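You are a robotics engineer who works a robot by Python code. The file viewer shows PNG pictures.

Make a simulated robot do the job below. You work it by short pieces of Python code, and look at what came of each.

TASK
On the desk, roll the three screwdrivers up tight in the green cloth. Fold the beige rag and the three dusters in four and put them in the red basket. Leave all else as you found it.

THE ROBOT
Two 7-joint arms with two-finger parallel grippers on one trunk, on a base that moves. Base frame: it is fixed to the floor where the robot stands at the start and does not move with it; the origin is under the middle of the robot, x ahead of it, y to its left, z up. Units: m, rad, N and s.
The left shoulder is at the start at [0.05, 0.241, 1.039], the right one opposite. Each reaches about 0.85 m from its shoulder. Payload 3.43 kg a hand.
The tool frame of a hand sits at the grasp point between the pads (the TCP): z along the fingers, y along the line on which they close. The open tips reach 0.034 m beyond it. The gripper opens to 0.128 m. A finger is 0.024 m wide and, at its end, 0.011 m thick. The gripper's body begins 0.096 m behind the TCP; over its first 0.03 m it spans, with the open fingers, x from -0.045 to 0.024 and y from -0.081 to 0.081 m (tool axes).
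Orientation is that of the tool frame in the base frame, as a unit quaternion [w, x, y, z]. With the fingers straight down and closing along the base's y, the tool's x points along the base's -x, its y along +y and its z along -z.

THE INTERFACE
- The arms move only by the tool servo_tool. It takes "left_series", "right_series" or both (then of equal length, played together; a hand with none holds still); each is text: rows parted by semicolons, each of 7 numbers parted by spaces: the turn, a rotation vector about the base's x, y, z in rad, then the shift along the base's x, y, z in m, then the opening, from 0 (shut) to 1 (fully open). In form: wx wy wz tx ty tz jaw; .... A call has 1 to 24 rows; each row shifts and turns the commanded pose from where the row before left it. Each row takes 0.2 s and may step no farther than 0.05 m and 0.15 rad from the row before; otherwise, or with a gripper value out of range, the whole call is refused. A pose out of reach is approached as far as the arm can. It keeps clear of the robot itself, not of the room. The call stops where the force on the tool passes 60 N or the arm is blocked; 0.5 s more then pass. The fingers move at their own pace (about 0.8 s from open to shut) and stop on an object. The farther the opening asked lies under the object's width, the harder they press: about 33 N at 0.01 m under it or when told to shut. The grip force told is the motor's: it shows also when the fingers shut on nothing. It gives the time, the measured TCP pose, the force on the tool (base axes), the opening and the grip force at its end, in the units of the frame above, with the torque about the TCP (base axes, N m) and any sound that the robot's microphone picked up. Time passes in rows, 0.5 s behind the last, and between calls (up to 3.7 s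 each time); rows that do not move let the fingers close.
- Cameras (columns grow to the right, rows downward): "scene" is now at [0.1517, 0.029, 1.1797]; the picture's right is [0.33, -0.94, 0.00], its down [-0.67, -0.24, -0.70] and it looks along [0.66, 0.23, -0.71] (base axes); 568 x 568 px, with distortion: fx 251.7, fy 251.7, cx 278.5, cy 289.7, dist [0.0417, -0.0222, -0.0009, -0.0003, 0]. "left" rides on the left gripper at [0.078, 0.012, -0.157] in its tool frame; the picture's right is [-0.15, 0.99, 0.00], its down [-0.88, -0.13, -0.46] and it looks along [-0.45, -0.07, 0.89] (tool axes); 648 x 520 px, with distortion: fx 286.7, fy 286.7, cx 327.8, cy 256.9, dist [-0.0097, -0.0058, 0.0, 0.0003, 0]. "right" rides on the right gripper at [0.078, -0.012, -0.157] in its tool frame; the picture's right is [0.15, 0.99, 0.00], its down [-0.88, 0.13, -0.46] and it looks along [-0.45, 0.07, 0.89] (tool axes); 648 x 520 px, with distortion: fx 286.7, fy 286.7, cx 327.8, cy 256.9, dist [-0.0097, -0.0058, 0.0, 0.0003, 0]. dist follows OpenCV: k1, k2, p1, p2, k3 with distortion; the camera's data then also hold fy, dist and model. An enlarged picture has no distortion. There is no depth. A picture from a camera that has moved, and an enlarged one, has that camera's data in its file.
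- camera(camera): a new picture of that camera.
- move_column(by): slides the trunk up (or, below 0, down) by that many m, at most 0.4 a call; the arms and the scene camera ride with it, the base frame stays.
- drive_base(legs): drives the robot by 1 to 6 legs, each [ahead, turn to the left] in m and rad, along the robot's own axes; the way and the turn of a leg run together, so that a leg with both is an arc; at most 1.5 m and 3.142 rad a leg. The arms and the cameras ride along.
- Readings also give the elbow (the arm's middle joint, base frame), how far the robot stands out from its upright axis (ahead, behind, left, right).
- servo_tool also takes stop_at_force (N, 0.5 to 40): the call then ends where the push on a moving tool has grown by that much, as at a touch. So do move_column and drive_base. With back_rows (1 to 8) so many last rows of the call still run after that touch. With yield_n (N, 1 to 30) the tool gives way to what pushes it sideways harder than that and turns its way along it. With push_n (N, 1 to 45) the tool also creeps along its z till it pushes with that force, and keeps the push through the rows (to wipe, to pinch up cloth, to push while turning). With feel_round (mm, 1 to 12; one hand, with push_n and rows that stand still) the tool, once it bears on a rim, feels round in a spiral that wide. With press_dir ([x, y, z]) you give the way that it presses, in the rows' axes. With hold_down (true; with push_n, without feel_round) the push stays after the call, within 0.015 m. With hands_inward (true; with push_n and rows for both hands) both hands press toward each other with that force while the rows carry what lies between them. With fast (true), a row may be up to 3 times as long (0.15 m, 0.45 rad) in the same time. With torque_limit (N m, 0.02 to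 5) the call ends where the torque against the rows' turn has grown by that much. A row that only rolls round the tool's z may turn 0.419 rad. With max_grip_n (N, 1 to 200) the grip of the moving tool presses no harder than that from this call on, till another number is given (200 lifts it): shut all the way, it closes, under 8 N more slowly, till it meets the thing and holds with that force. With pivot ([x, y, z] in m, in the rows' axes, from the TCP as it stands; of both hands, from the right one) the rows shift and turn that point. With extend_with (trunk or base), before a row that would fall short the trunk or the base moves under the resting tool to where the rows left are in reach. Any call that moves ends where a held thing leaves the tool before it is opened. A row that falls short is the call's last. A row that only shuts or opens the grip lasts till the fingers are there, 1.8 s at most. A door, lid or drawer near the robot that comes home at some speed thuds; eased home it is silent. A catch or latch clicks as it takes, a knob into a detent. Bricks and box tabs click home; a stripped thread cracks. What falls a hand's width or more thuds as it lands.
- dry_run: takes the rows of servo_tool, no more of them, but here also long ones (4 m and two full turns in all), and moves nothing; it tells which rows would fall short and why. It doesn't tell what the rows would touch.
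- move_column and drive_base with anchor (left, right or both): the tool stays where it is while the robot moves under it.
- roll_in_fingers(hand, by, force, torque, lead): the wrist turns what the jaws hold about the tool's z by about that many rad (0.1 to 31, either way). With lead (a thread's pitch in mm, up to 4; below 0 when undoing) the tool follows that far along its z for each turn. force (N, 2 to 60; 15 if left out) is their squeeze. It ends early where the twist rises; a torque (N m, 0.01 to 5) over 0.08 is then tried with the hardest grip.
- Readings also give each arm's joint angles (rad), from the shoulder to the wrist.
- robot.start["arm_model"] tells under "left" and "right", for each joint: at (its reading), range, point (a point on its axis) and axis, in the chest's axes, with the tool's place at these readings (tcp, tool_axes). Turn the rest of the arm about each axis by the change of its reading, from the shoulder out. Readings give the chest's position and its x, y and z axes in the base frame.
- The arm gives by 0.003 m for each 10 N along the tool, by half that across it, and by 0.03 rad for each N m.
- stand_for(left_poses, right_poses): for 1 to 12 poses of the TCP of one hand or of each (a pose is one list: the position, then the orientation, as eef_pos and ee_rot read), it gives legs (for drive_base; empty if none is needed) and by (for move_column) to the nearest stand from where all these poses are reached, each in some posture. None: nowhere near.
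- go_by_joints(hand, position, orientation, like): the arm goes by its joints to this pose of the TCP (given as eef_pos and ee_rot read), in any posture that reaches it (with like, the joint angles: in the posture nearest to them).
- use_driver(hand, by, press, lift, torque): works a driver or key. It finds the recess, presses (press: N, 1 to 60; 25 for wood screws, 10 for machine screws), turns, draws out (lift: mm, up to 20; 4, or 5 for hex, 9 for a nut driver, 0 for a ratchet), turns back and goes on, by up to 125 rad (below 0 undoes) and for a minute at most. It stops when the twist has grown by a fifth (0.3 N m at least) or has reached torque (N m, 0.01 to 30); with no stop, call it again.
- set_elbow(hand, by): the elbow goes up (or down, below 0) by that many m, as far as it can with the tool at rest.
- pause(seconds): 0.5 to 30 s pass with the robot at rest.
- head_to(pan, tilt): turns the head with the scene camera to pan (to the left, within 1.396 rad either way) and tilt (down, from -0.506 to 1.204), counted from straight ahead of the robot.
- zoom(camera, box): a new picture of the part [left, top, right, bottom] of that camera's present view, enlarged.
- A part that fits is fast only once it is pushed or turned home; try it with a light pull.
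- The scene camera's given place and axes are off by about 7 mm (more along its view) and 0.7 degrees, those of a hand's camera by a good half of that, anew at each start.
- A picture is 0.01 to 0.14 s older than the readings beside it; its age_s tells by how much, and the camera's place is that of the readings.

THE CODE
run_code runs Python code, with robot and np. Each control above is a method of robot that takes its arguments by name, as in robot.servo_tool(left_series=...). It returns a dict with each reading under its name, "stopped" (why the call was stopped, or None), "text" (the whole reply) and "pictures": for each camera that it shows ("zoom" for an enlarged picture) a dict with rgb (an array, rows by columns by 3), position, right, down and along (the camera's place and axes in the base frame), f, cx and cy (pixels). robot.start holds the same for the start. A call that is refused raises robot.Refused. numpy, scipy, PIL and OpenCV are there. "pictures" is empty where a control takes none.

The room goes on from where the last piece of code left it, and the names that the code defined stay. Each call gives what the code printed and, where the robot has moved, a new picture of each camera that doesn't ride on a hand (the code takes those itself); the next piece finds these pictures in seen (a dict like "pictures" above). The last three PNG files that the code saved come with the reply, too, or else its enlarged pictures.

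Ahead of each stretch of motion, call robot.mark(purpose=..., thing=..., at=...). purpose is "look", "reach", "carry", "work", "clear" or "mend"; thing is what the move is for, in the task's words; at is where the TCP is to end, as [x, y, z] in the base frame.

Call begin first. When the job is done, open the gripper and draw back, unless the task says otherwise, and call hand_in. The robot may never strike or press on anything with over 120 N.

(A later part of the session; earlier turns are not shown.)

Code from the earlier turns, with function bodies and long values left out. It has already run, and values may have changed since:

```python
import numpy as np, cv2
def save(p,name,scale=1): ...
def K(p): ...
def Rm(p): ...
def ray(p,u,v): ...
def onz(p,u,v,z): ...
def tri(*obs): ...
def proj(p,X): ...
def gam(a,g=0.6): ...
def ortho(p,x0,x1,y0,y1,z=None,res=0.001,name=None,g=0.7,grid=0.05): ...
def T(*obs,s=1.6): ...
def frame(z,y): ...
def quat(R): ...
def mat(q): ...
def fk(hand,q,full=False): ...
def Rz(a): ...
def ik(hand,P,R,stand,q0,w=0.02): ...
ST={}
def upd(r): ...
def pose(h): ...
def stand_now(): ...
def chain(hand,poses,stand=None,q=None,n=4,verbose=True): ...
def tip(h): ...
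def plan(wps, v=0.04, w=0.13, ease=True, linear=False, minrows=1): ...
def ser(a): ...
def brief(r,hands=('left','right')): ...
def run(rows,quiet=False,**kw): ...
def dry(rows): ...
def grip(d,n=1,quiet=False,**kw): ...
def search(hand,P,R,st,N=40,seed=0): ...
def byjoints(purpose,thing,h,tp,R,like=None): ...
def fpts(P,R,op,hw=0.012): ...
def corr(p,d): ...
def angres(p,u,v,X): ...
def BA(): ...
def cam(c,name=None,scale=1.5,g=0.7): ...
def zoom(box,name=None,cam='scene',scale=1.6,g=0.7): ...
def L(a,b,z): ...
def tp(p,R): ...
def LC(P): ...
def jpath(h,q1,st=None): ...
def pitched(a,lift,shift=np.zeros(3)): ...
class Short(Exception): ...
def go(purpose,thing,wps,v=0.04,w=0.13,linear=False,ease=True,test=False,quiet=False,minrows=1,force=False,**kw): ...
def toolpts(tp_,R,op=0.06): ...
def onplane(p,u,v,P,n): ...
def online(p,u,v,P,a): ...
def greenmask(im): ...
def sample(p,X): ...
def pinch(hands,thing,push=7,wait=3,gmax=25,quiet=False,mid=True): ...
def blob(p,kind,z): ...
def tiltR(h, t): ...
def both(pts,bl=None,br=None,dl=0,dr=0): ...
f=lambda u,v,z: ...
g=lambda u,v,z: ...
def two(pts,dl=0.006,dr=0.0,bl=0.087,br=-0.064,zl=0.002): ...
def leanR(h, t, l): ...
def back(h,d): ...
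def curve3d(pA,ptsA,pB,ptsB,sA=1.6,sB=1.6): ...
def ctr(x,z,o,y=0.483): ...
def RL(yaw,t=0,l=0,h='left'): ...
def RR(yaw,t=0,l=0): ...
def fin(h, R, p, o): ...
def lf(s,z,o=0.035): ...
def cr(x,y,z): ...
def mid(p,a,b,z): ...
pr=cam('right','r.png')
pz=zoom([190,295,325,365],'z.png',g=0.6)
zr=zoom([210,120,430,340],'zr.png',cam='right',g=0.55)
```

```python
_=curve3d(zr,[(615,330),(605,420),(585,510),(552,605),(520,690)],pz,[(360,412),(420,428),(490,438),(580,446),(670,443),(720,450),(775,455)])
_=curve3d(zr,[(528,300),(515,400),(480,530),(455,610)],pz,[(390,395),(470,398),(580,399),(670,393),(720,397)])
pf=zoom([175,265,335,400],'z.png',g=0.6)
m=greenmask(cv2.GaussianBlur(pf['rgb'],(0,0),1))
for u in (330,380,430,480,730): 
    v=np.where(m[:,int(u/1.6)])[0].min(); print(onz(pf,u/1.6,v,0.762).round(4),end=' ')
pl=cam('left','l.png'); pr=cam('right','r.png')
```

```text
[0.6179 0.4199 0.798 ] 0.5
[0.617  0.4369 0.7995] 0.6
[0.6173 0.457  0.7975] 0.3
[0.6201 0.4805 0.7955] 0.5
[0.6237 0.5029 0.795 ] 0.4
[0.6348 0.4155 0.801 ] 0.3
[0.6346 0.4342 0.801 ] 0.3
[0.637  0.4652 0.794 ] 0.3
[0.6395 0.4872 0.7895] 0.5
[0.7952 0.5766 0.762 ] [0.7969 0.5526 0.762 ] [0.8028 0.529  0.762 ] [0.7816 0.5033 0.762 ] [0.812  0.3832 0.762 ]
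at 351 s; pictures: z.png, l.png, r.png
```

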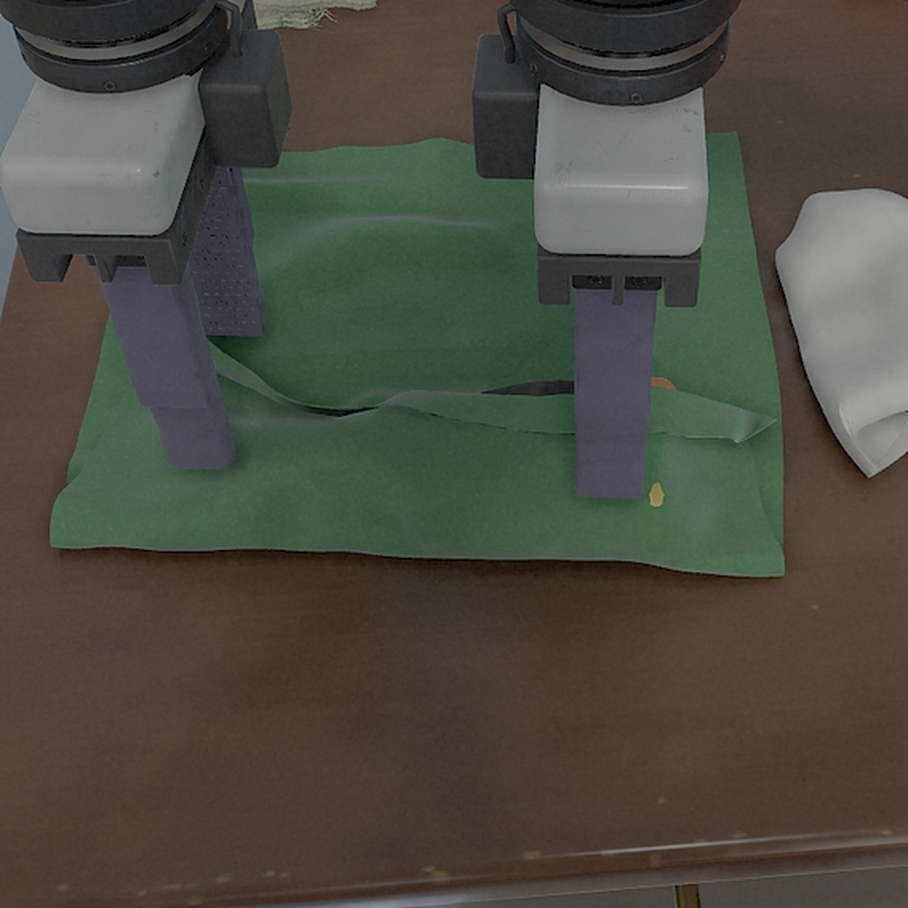

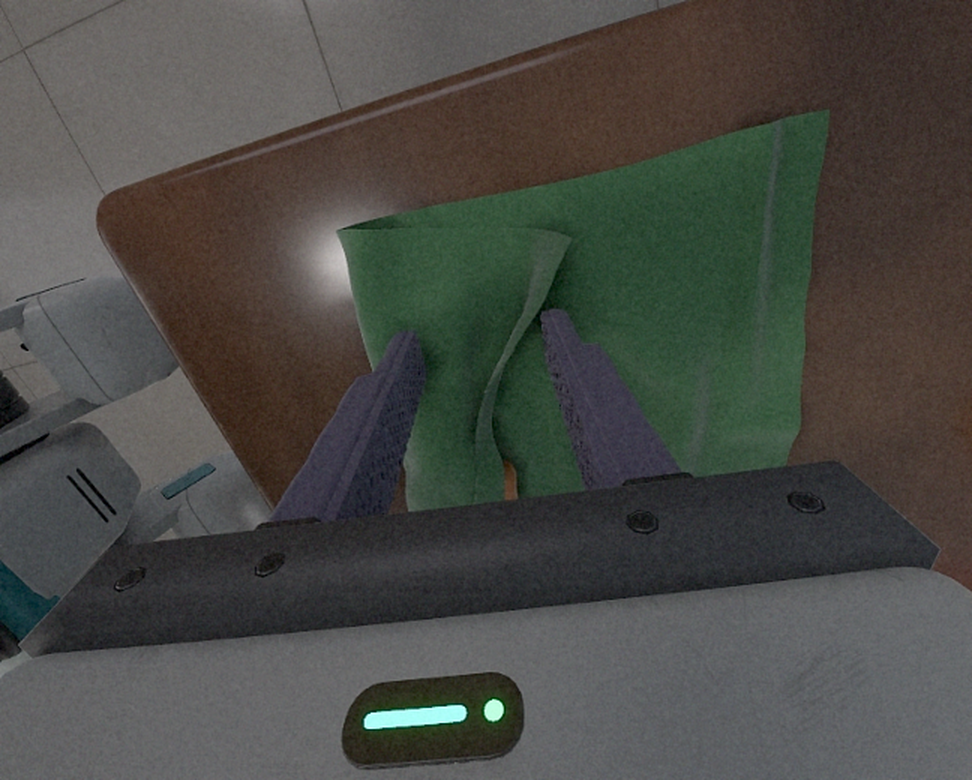

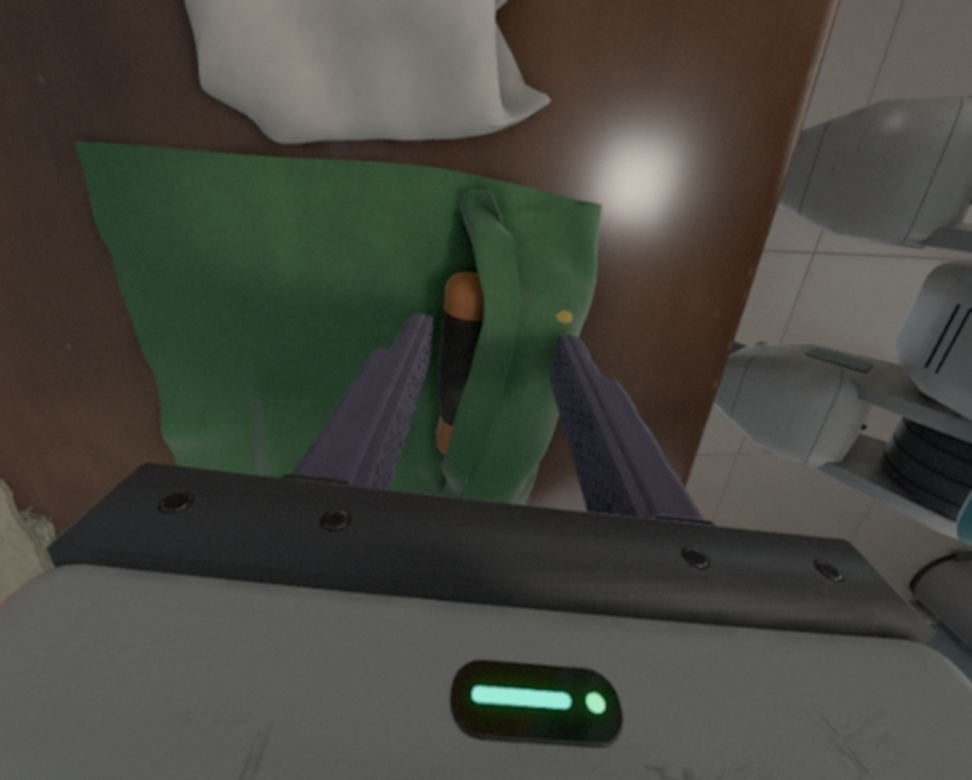

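```python
Rr=RR(0,0.1)
def rin(x,z,o=0.058,y=0.44): return np.array([x,y,z])-o/2*Rr[:,1]
fL=np.array([0.7935-0.021,0.59,0]); fR=np.array([0.809-0.021,0.44,0]); RLf=RL(0.07); RRf=RR(0.08)
w={'right':[(rin(0.606,0.7965),Rr,None),(rin(0.616,0.7945),Rr,None),(rin(0.630,0.7985),Rr,None),(rin(0.652,0.7965),Rr,None),(rin(0.668,0.792),Rr,None),(fR+[-0.03,0,0.80],RRf,0.029),(fR+[0,0,0.775],RRf,0.029)],
 'left':[([0.648,0.594,0.784],None,None),([0.656,0.592,0.784],None,None),([0.666,0.59,0.783],None,None),([0.682,0.59,0.78],None,None),([0.70,0.59,0.783],None,None),(fL+[-0.03,0,0.795],RLf,0.029),(fL+[0,0,0.775],RLf,0.029)]}
ok=go('work','green cloth',w,v=[0.008,0.008,0.008,0.012,0.015,0.035,0.02],test=True)
if ok:
    r=go('work','green cloth',w,v=[0.008,0.008,0.008,0.012,0.015,0.035,0.02])
    pz=zoom([175,265,335,400],'z.png',g=0.6); pl=cam('left','l.png'); pr=cam('right','r.png')
```

```text
13 rows every row is in reach
right tip [0.7883 0.4399 0.7746] z [-0.01 -0.   -1.  ] y [-1.   -0.08  0.01] F [1.1, -0.8, -0.6] open 0.0299 grip 0.1 q [ 1.46 -0.04 -1.74  0.56  1.65 -1.4  -0.94] elb [0.553, 0.263, 1.096]
left tip [0.7719 0.5905 0.7741] z [-0.01  0.   -1.  ] y [ 1.    0.07 -0.01] F [-1.4, 1.2, 1.1] open 0.0291 grip 0.1 q [ 1.44  0.06 -1.64  0.66  1.55 -1.43 -1.01] elb [0.502, 0.712, 1.09]
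t 353.5 stopped None chest z 1.1325 ["left joints allow a turn about the tool's z of: [1.92, -4.014]", "right joints allow a turn about the tool's z of: [3.84, -2.094]", 'stops so far: 2']
at 354 s; pictures: scene, z.png, l.png, r.png
```

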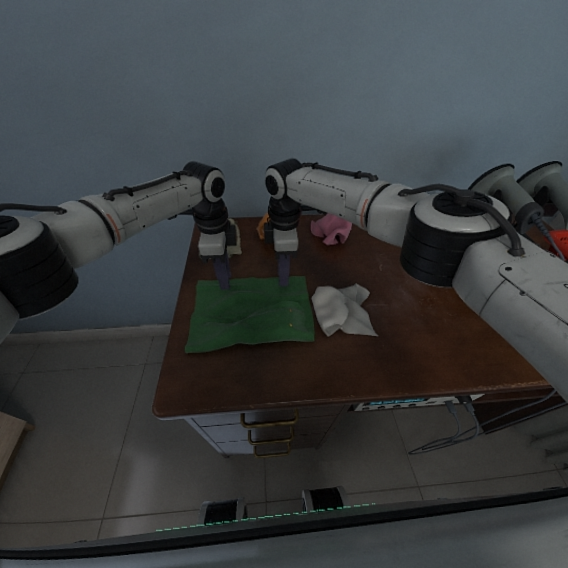

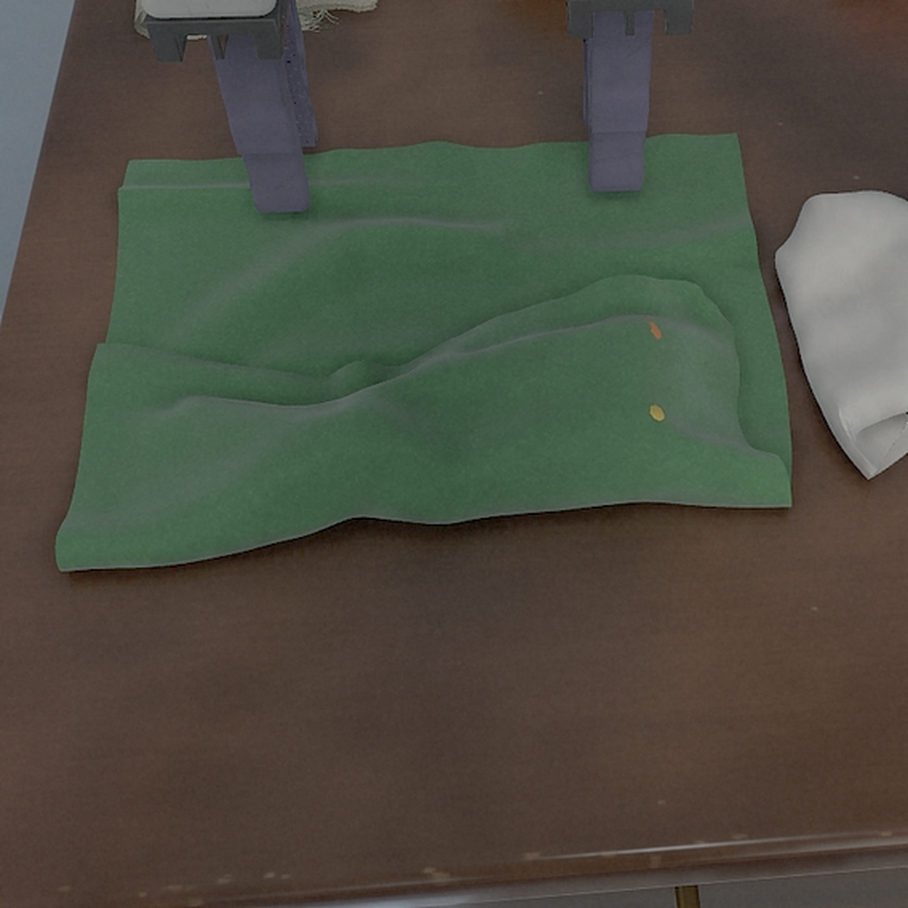

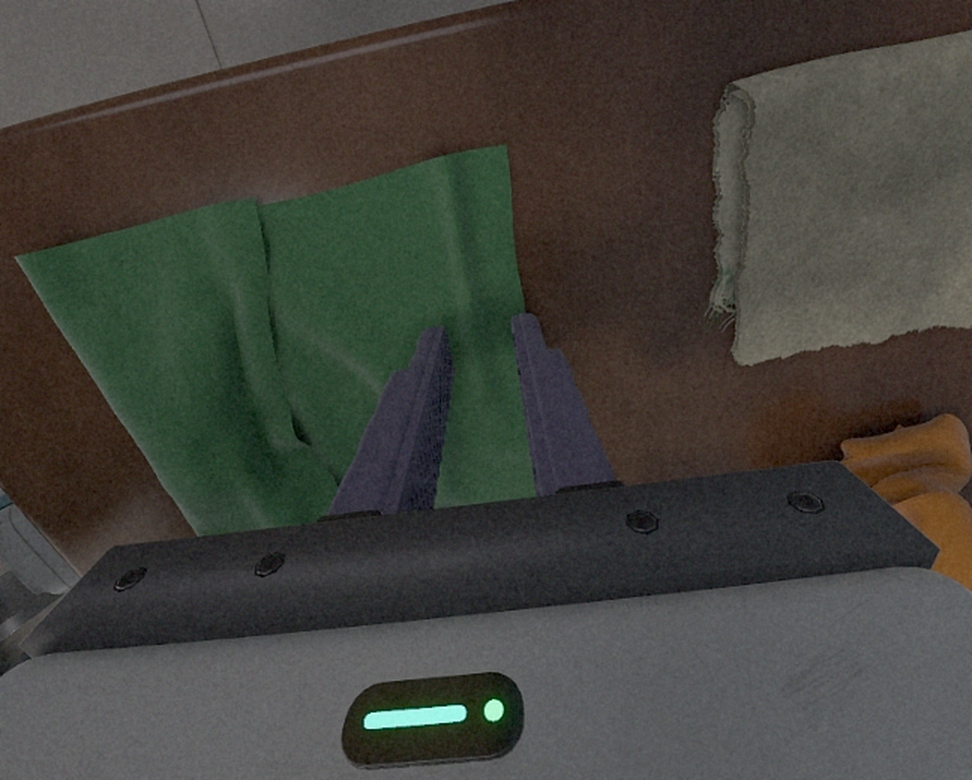

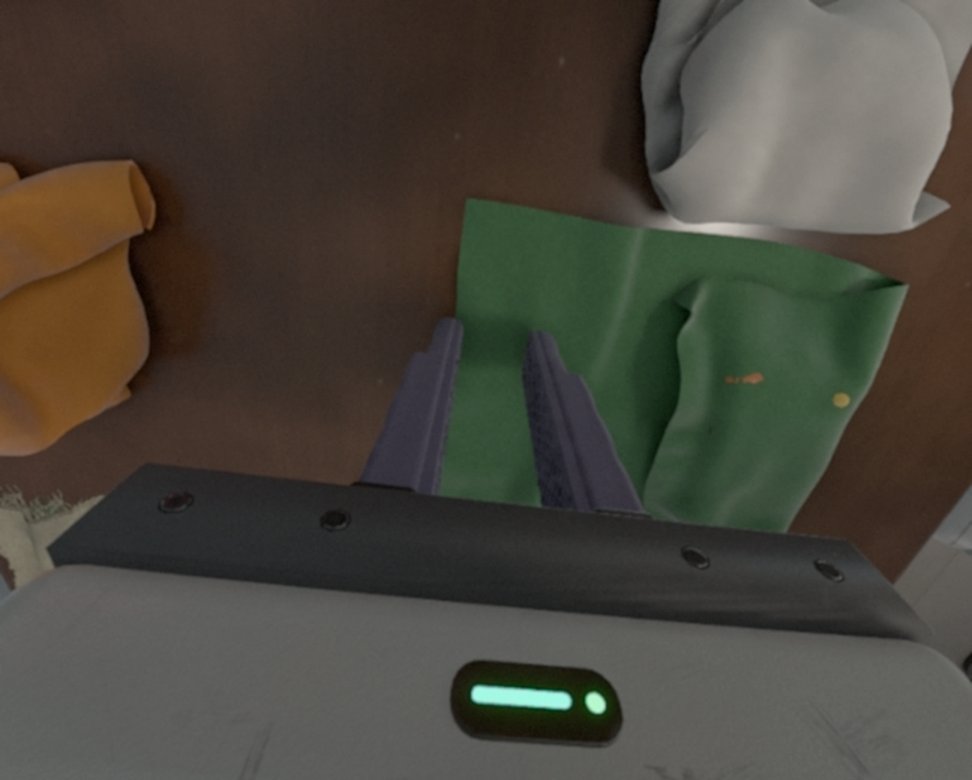

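```python
print('ybutt',tri((pz,657/1.6,413/1.6),(pr,842/1.5,400/1.5)),'obutt',tri((pz,655/1.6,330/1.6),(pr,752/1.5,378/1.5)))
print('Rfold',tri((pz,791/1.6,506/1.6),(pr,906/1.5,286/1.5)),'Lfold',tri((pz,60/1.6,571/1.6),(pl,15/1.5,256/1.5)),'Lflap',tri((pz,97/1.6,344/1.6),(pl,258/1.5,199/1.5)))
_=curve3d(pr,[(680,297),(692,312),(678,345),(680,390),(665,440),(645,490)],pz,[(700,285),(640,275),(600,280),(560,295),(500,315),(450,340),(400,365)],sA=1.5)
z2=zoom([180,290,325,370],'z2.png',g=0.5)
zr=zoom([400,150,630,380],'zr.png',cam='right',g=0.5); zl=zoom([0,100,280,380],'zl.png',cam='left',g=0.5)
```

```text
ybutt (array([0.6292, 0.4216, 0.7954]), [0.0005, 0.0005]) obutt (array([0.672 , 0.4219, 0.791 ]), [0.0004, 0.0004])
Rfold (array([0.6051, 0.3686, 0.7681]), [0.0, 0.0]) Lfold (array([0.5697, 0.6472, 0.7702]), [0.0003, 0.0003]) Lflap (array([0.6807, 0.6611, 0.7606]), [0.0011, 0.0011])
[0.7096 0.3971 0.772 ] 6.2
[0.7051 0.4012 0.779 ] 1.1
[0.7062 0.4166 0.7815] 0.5
[0.7006 0.4349 0.7895] 0.1
[0.693 0.465 0.784] 0.4
[0.6809 0.5083 0.7685] 0.3
at 354 s; pictures: z2.png, zr.png, zl.png
```

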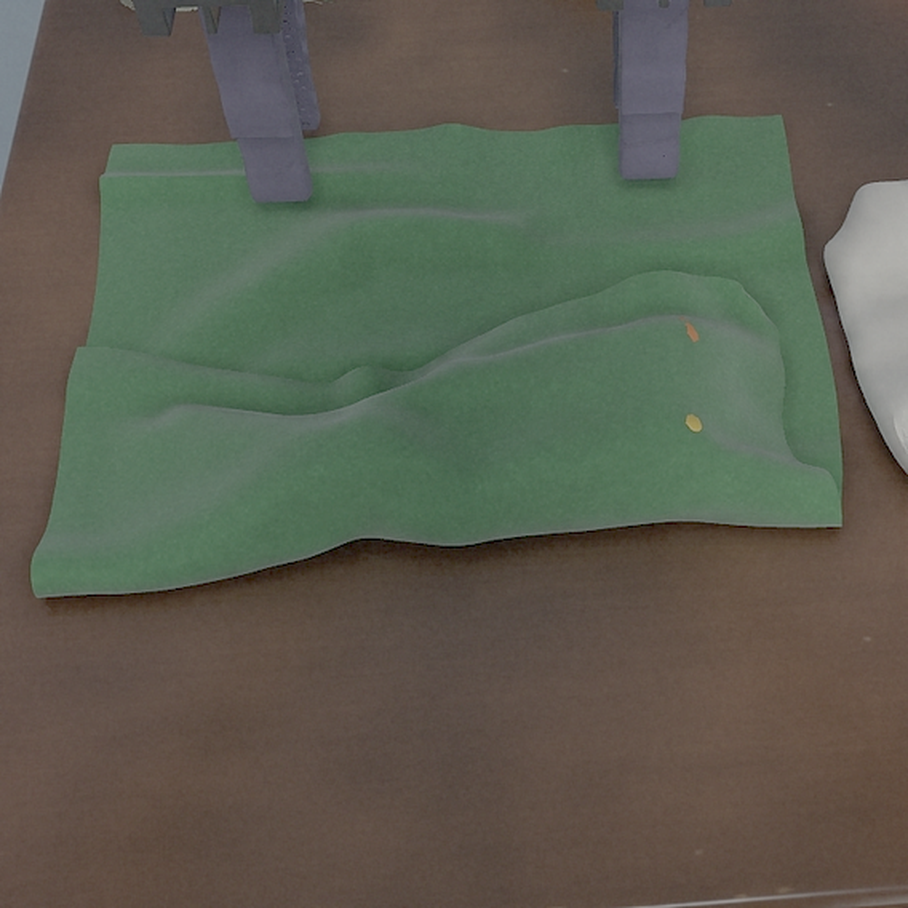

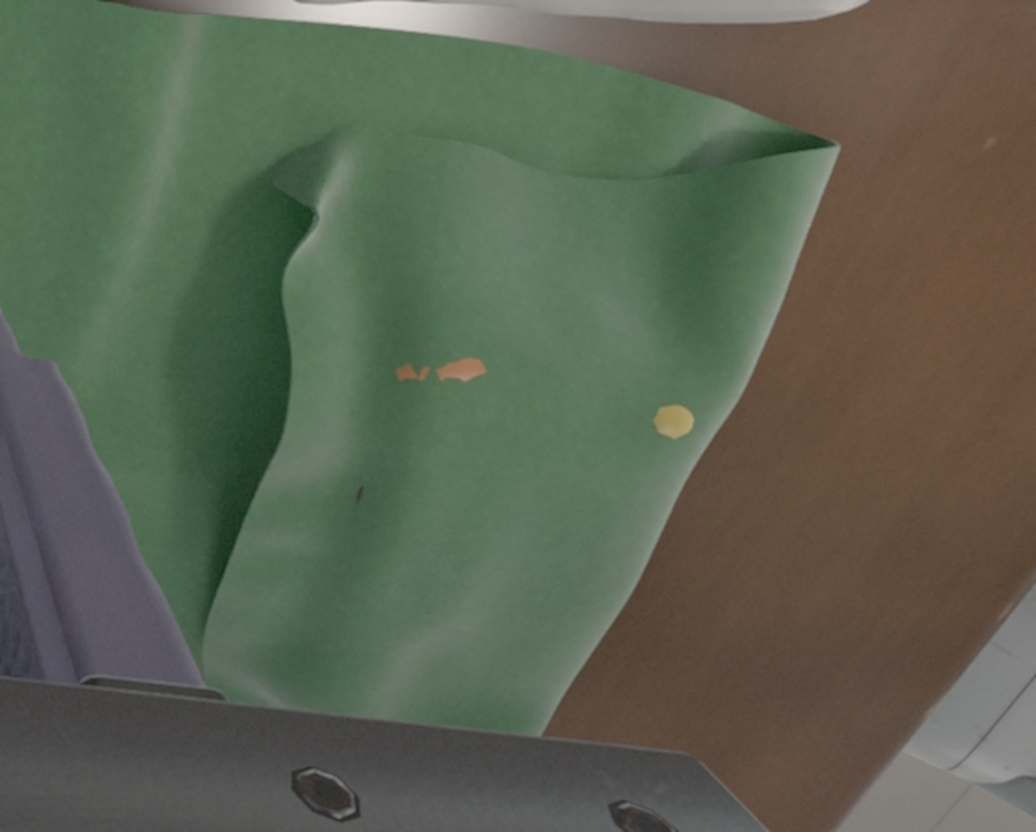

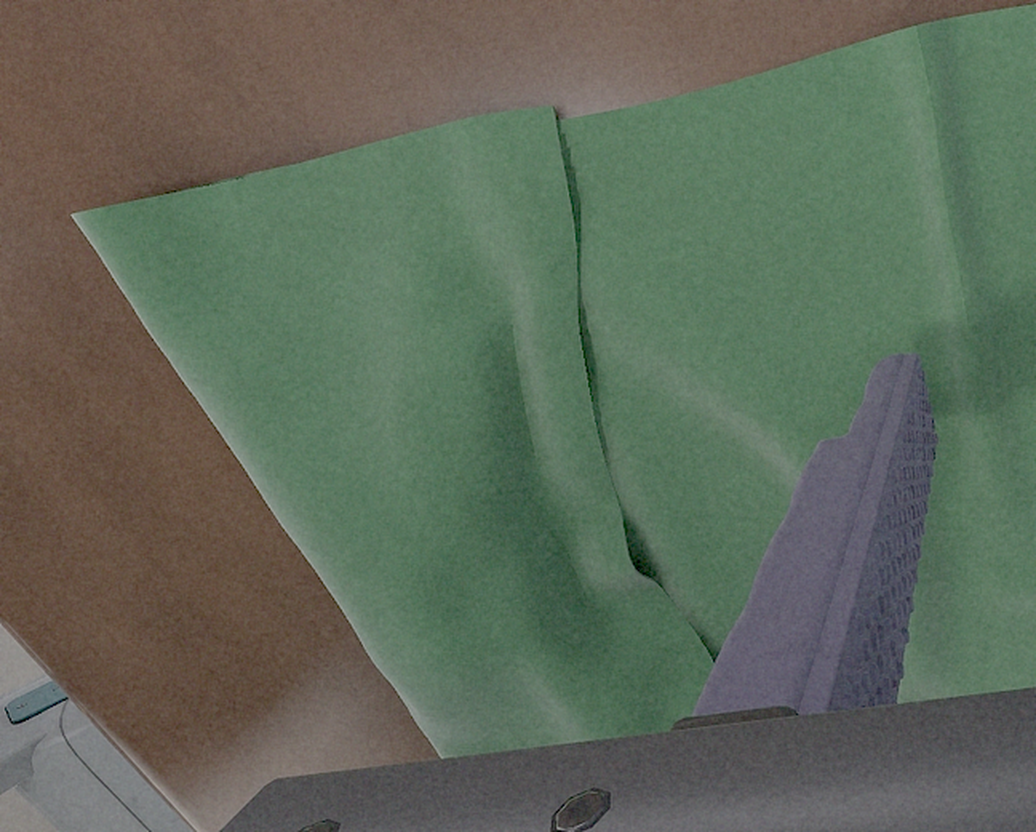

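```python
for p,vs,side in ((pr,(260,290,315),'min'),(pl,(240,280,305),'max')):
    m=greenmask(cv2.GaussianBlur(p['rgb'],(0,0),0.7))
    for v in vs:
        us=np.where(m[int(v/1.5)])[0]; us=us[(us>280)&(us<380)]; u=us.min() if side=='min' else us.max(); print(onz(p,u,int(v/1.5),0.762).round(4),end=' ')
    print()
print(onz(pz,660/1.6,137/1.6,0.762),onz(pz,575/1.6,142/1.6,0.762),onz(pz,325/1.6,150/1.6,0.762),onz(pz,230/1.6,158/1.6,0.762))
```

```text
[0.8116 0.405  0.762 ] [0.8103 0.419  0.762 ] [0.8087 0.4314 0.762 ] 
[0.79   0.6344 0.762 ] [0.7918 0.6168 0.762 ] [0.7933 0.6045 0.762 ] 
[0.8086 0.4174 0.762 ] [0.8041 0.4587 0.762 ] [0.7957 0.5793 0.762 ] [0.7892 0.6241 0.762 ]
at 354 s; pictures: none, as the robot has not moved
```

```python
go('reach','green cloth',{'left':[(fL+[0.0005,0,0.7645],RLf,None)],'right':[(fR+[-0.003,0,0.7645],RRf,None)]},v=0.008,quiet=True)
r=pinch(['left','right'],'green cloth',push=7,wait=2,gmax=7.5)
pl=cam('left','l.png'); pr=cam('right','r.png')
```

```text
left tip [0.7731 0.5893 0.7612] z [ 0.01 -0.   -1.  ] y [1.   0.07 0.01] F [-0.9, 0.8, 6.1] open 0.0017 grip 33.0 q [ 1.41  0.05 -1.63  0.64  1.53 -1.4  -1.02] elb [0.502, 0.709, 1.082]
right tip [0.7848 0.4405 0.7613] z [ 0.01  0.   -1.  ] y [-1.   -0.09 -0.01] F [-0.4, -1.3, 7.9] open 0.0071 grip 10.3 q [ 1.44 -0.01 -1.73  0.61  1.63 -1.36 -0.92] elb [0.553, 0.256, 1.089]
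t 357.3 stopped None chest z 1.1325 ["left joints allow a turn about the tool's z of: [1.92, -4.014]", "right joints allow a turn about the tool's z of: [3.84, -2.094]", 'stops so far: 2']
at 357 s; pictures: scene, l.png, r.png
```

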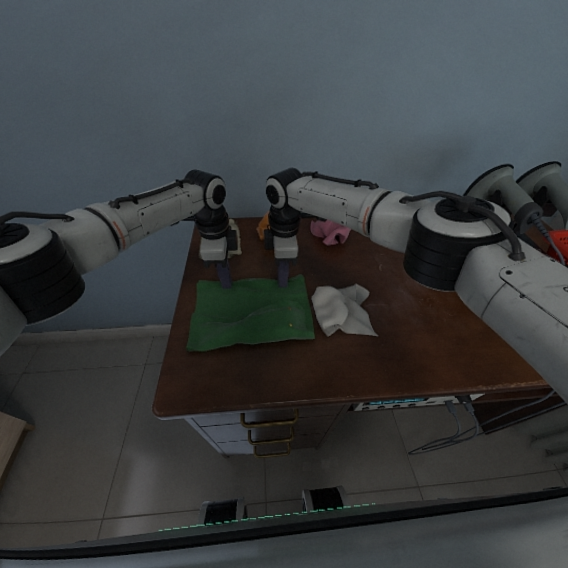

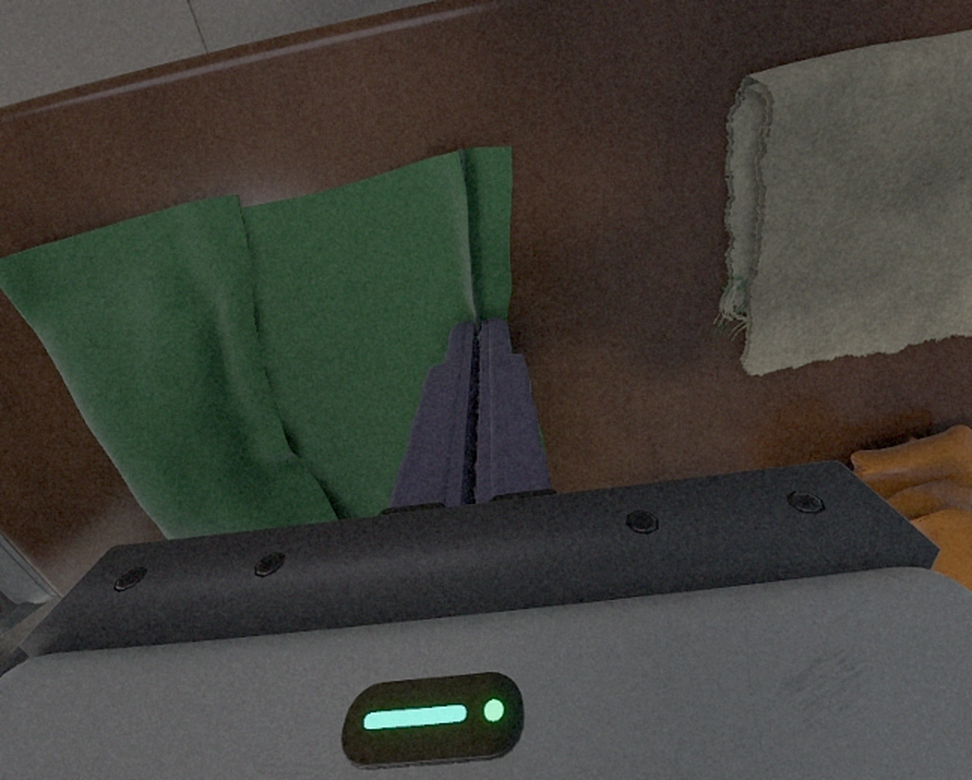

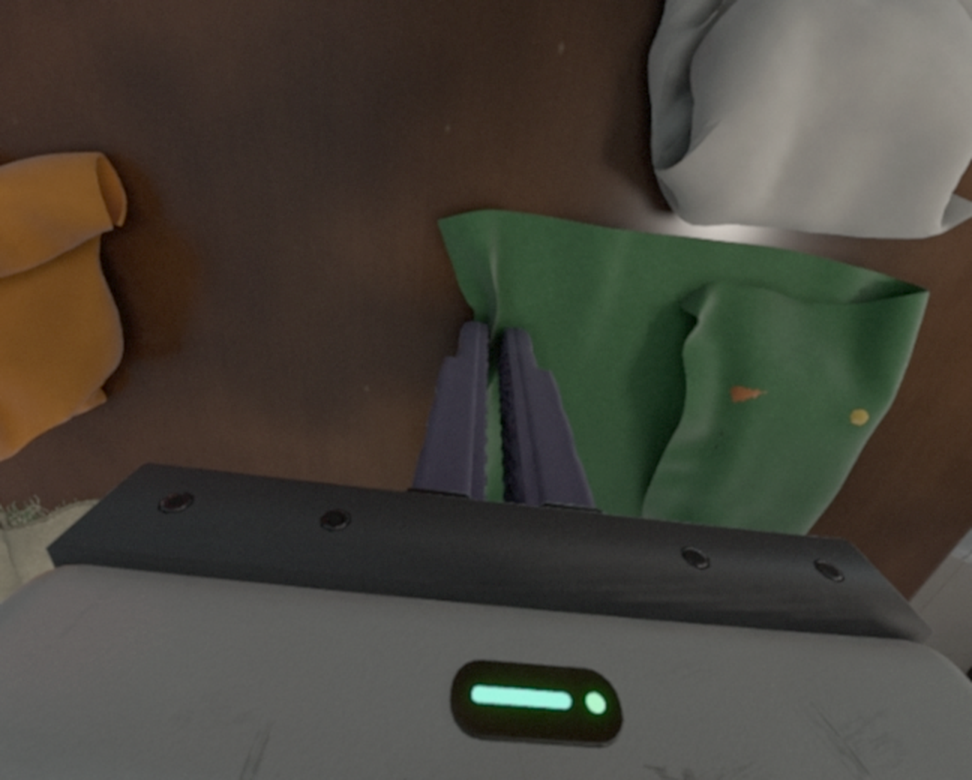

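```python
r=grip({'right':0},max_grip_n=200)
assert 0.001<ST['right_opening']<0.004
r=go('work','green cloth',{'left':[([0.771,0.589,0.775],RL(0.07,-0.02),None),([0.755,0.588,0.81],RL(0.08,0),None),([0.712,0.587,0.858],RL(0.1,0),None),([0.65,0.586,0.877],RL(0.1,-0.05),None),([0.595,0.585,0.85],RL(0.1,-0.15),None)],
 'right':[([0.783,0.44,0.775],RR(0.08,-0.02),None),([0.77,0.44,0.808],RR(0.08,0),None),([0.728,0.439,0.852],RR(0.1,0),None),([0.67,0.438,0.867],RR(0.1,-0.05),None),([0.615,0.437,0.843],RR(0.1,-0.15),None)]},v=[0.012,0.025,0.028,0.028,0.02])
pz=zoom([175,265,335,400],'z.png',g=0.6); pl=cam('left','l.png'); pr=cam('right','r.png')
```

```text
right tip [0.7847 0.4407 0.7613] z [ 0.01  0.   -1.  ] y [-1.   -0.09 -0.01] F [-0.5, -1.1, 7.9] open 0.0071 grip 10.1 q [ 1.44 -0.01 -1.73  0.61  1.63 -1.36 -0.92] elb [0.553, 0.256, 1.089]
t 357.9 stopped None chest z 1.1325 ["right joints allow a turn about the tool's z of: [3.84, -2.094]", 'stops so far: 2']
Traceback (most recent call last):
  File "code139", line 2, in <module>
    assert 0.001<ST['right_opening']<0.004
           ^^^^^^^^^^^^^^^^^^^^^^^^^^^^^^^
AssertionError
at 358 s; pictures: scene
```

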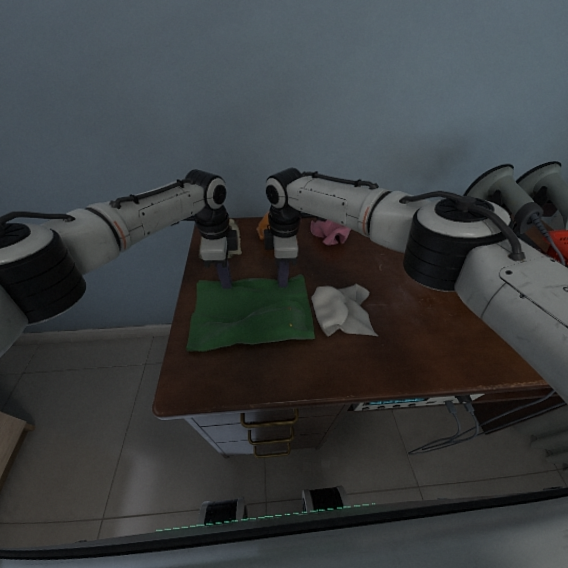

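```python
r=run({'right':np.array([[0,0,0,0,0,0,0.03],[0,0,0,0,0,0,0.0],[0,0,0,0,0,0,0.0]])},max_grip_n=30)
zr=zoom([280,170,380,290],'zr.png',cam='right',g=0.55)
```

```text
right tip [0.7852 0.4406 0.7615] z [ 0.01  0.   -1.  ] y [-1.   -0.09 -0.01] F [1.0, -0.2, 0.5] open 0.007 grip 9.0 q [ 1.44 -0.01 -1.73  0.61  1.62 -1.36 -0.92] elb [0.553, 0.256, 1.089]
t 364.4 stopped None chest z 1.1325 ["right joints allow a turn about the tool's z of: [3.84, -2.094]", 'stops so far: 2']
at 364 s; pictures: scene, zr.png
```

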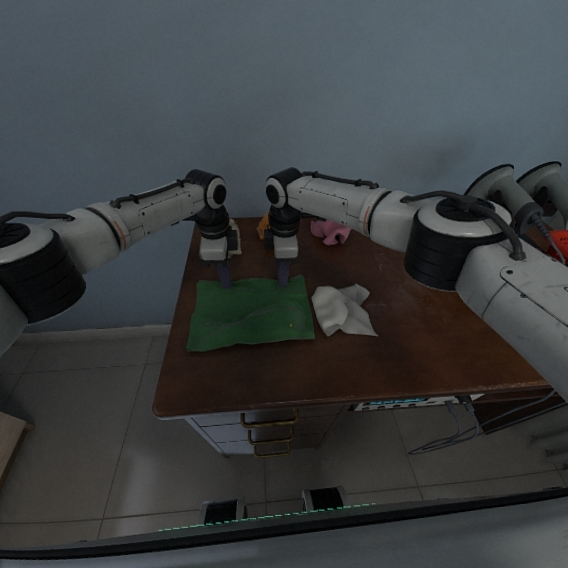

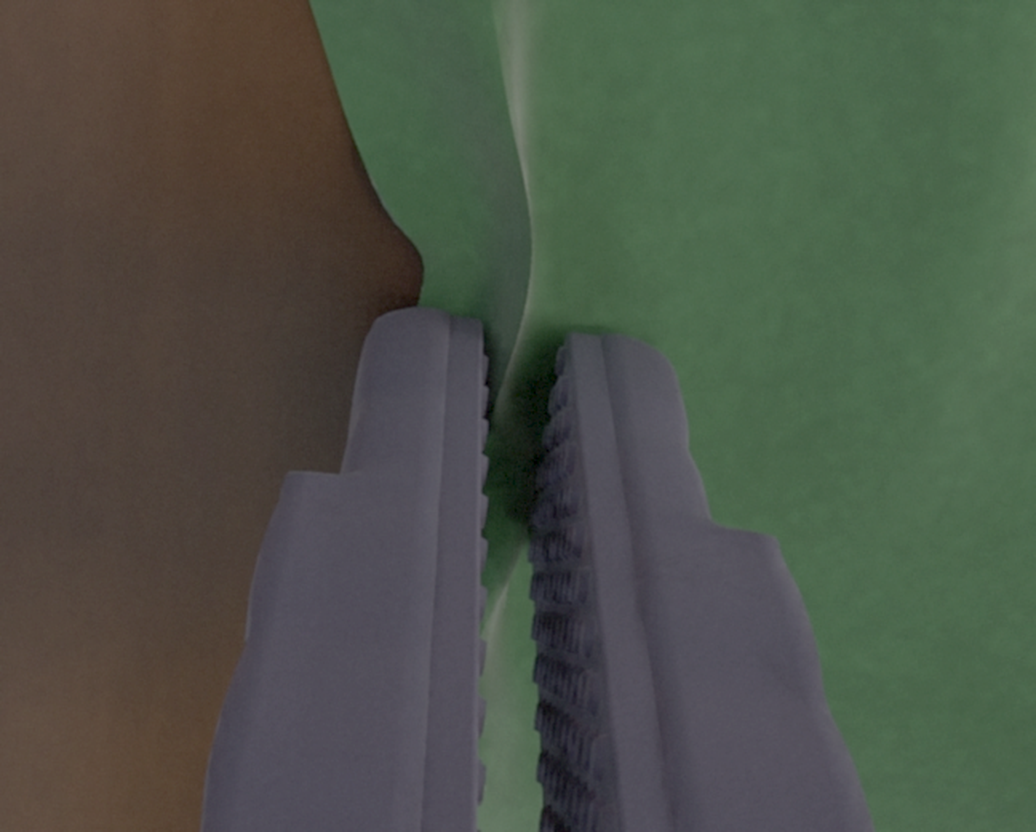

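```python
r=go('work','green cloth',{'left':[([0.771,0.589,0.775],RL(0.07,-0.02),None),([0.765,0.588,0.792],RL(0.08,0),None)],
 'right':[([0.783,0.44,0.775],RR(0.08,-0.02),None),([0.777,0.44,0.791],RR(0.08,0),None)]},v=[0.012,0.02])
zr=zoom([250,130,410,300],'zr.png',cam='right',g=0.55); pz=zoom([175,265,335,400],'z.png',g=0.6)
```

```text
left tip [0.7655 0.5886 0.7882] z [-0.  0. -1.] y [1.   0.08 0.  ] F [0.8, 1.5, -0.9] open 0.002 grip 7.5 q [ 1.46  0.11 -1.62  0.77  1.53 -1.45 -0.94] elb [0.501, 0.727, 1.096]
right tip [0.7772 0.4387 0.7864] z [-0.01 -0.   -1.  ] y [-1.   -0.08  0.01] F [0.8, -1.2, -2.2] open 0.0068 grip 9.1 q [ 1.48  0.03 -1.71  0.71  1.63 -1.42 -0.85] elb [0.557, 0.242, 1.103]
t 365.6 stopped None chest z 1.1324 ["left joints allow a turn about the tool's z of: [1.92, -3.84]", "right joints allow a turn about the tool's z of: [3.84, -2.094]", 'stops so far: 2']
at 366 s; pictures: scene, zr.png, z.png
```

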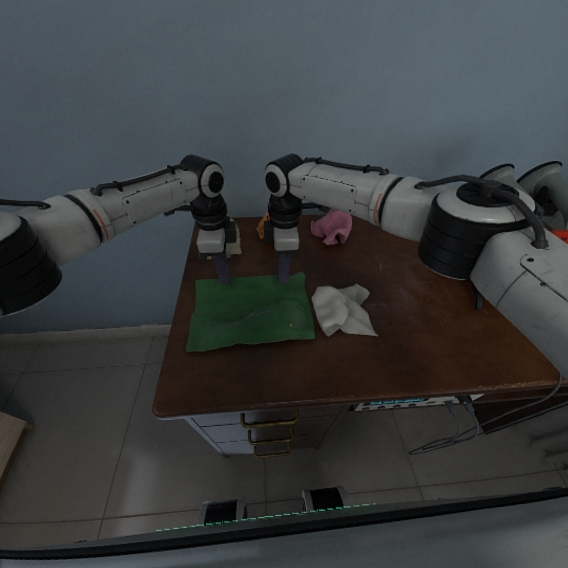

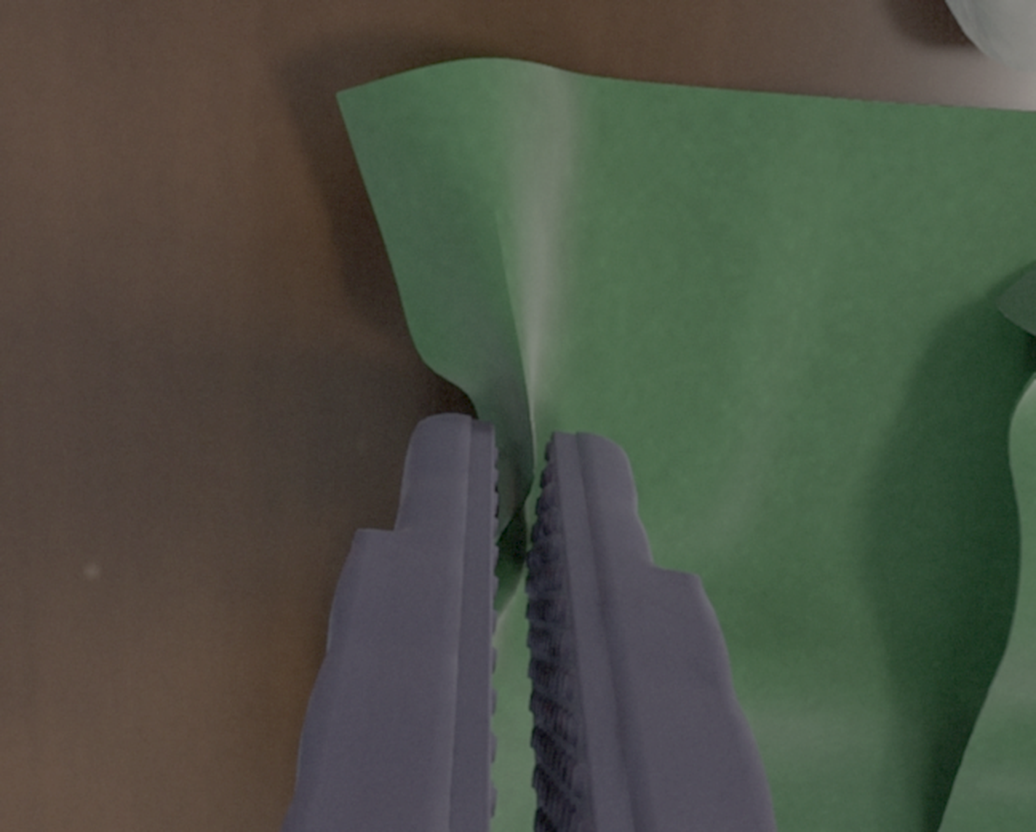

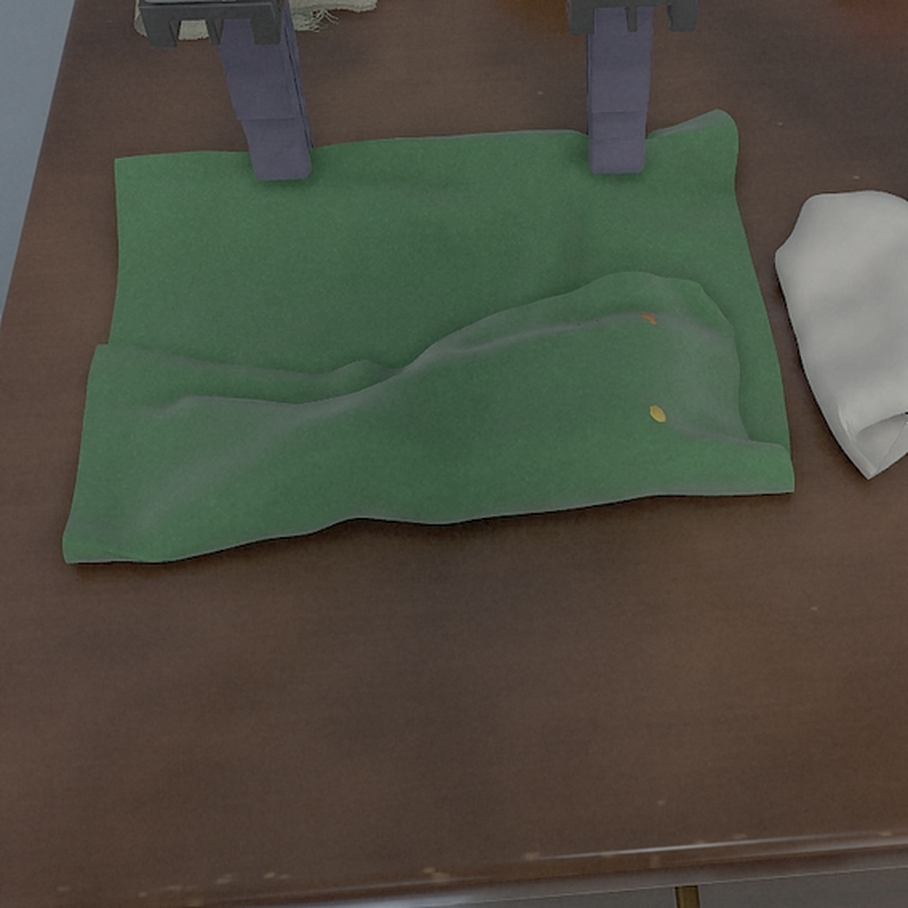

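```python
r=go('work','green cloth',{'left':[([0.75,0.588,0.818],RL(0.08,0),None),([0.712,0.587,0.856],RL(0.1,0),None),([0.65,0.586,0.872],RL(0.1,-0.05),None),([0.595,0.585,0.845],RL(0.1,-0.15),None),([0.555,0.584,0.80],RL(0.1,-0.3),None)],
 'right':[([0.765,0.439,0.815],RR(0.08,0),None),([0.728,0.439,0.848],RR(0.1,0),None),([0.672,0.438,0.86],RR(0.1,-0.05),None),([0.622,0.437,0.835],RR(0.1,-0.15),None),([0.585,0.437,0.797],RR(0.1,-0.3),None)]},v=[0.025,0.028,0.028,0.022,0.016],max_grip_n=25)
pz=zoom([175,275,335,400],'z.png',g=0.6); pl=cam('left','l.png'); pr=cam('right','r.png')
```

```text
left tip [0.5551 0.5841 0.7998] z [ 0.29  0.03 -0.96] y [0.95 0.1  0.29] F [1.3, 1.1, -0.2] open 0.0017 grip 33.5 q [ 1.48  0.63 -1.75  2.22  1.07 -1.44  0.08] elb [0.437, 0.872, 1.104]
right tip [0.5849 0.4375 0.7971] z [ 0.3   0.03 -0.95] y [-0.95 -0.09 -0.3 ] F [1.6, -1.0, -0.5] open 0.002 grip 32.3 q [ 1.61  0.35 -1.87  2.05  1.16 -1.36  0.22] elb [0.557, 0.145, 1.136]
t 368.9 stopped None chest z 1.1315 ["left joints allow a turn about the tool's z of: [3.491, -3.316]", "right joints allow a turn about the tool's z of: [3.316, -3.316]", 'stops so far: 2']
at 369 s; pictures: scene, z.png, l.png, r.png
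```

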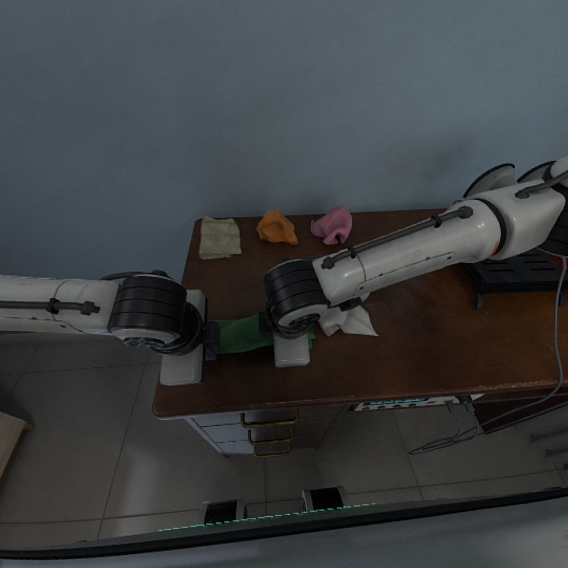

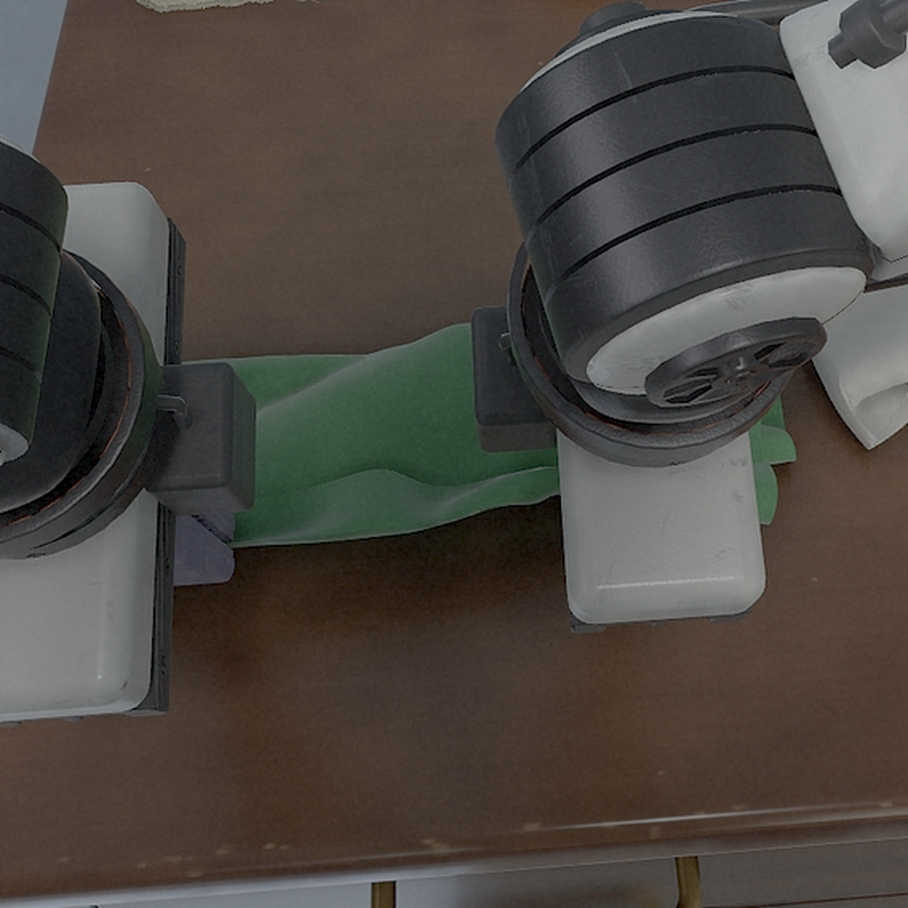

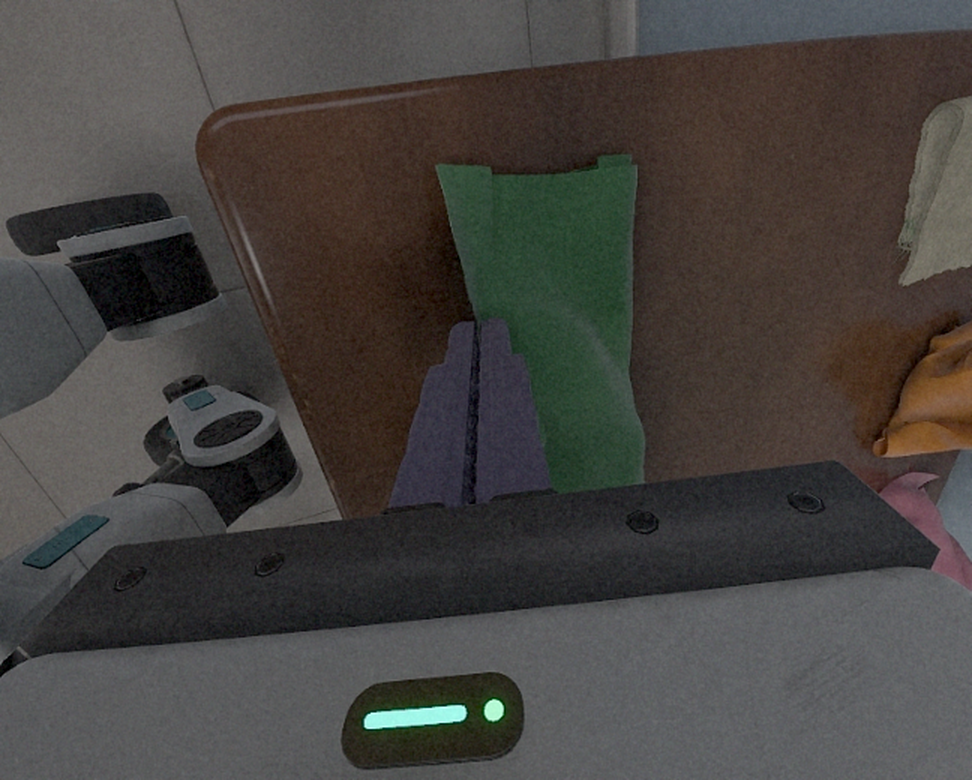

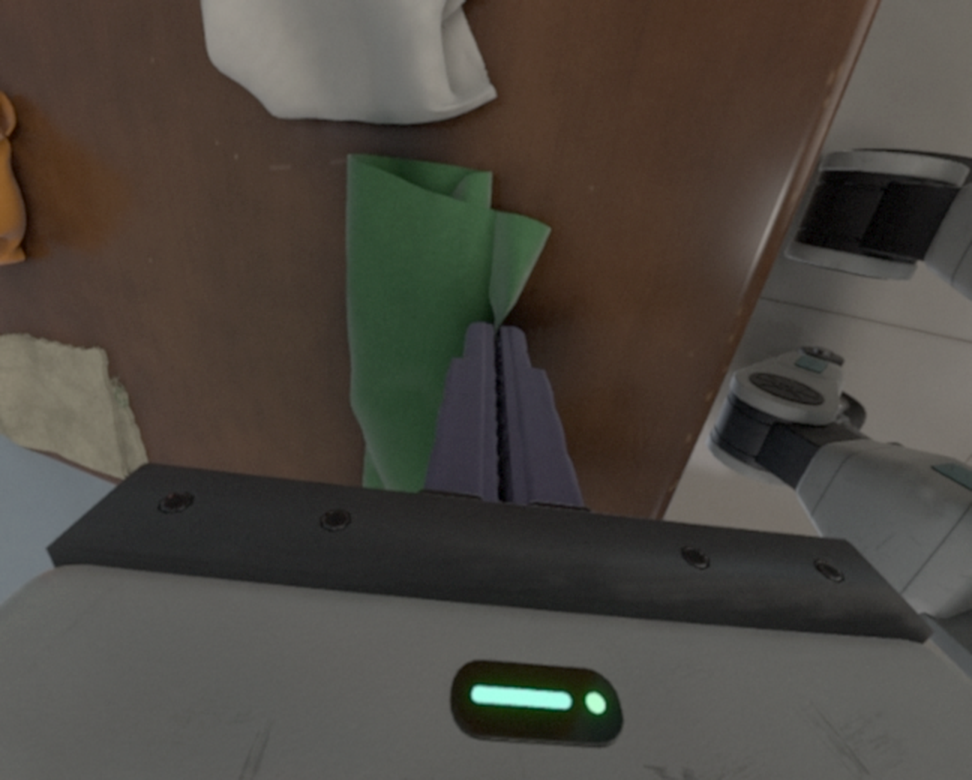

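```python
r=go('work','green cloth',{'left':[([0.533,0.583,0.783],RL(0.12,-0.3),None),([0.513,0.581,0.773],RL(0.15,-0.3),None)],
 'right':[([0.565,0.436,0.783],RR(0.12,-0.33),None),([0.547,0.435,0.774],RR(0.15,-0.36),None)]},v=0.009)
pz=zoom([175,290,335,410],'z.png',g=0.6); zl=zoom([250,80,500,330],'zl.png',cam='left',g=0.55); zr=zoom([150,80,400,330],'zr.png',cam='right',g=0.55)
```

```text
left tip [0.5125 0.5808 0.7728] z [ 0.29  0.04 -0.96] y [0.95 0.14 0.29] F [1.4, 0.0, -0.6] open 0.0017 grip 33.5 q [ 1.41  0.6  -1.82  2.33  0.94 -1.49  0.26] elb [0.439, 0.865, 1.084]
right tip [0.5468 0.4354 0.7736] z [ 0.34  0.06 -0.94] y [-0.93 -0.14 -0.35] F [3.3, -0.7, -0.9] open 0.002 grip 33.1 q [ 1.57  0.31 -1.95  2.18  0.99 -1.38  0.38] elb [0.559, 0.155, 1.122]
t 370.9 stopped None chest z 1.1315 ["left joints allow a turn about the tool's z of: [3.84, -3.316]", "right joints allow a turn about the tool's z of: [3.316, -3.84]", 'stops so far: 2']
at 371 s; pictures: scene, z.png, zl.png, zr.png
```

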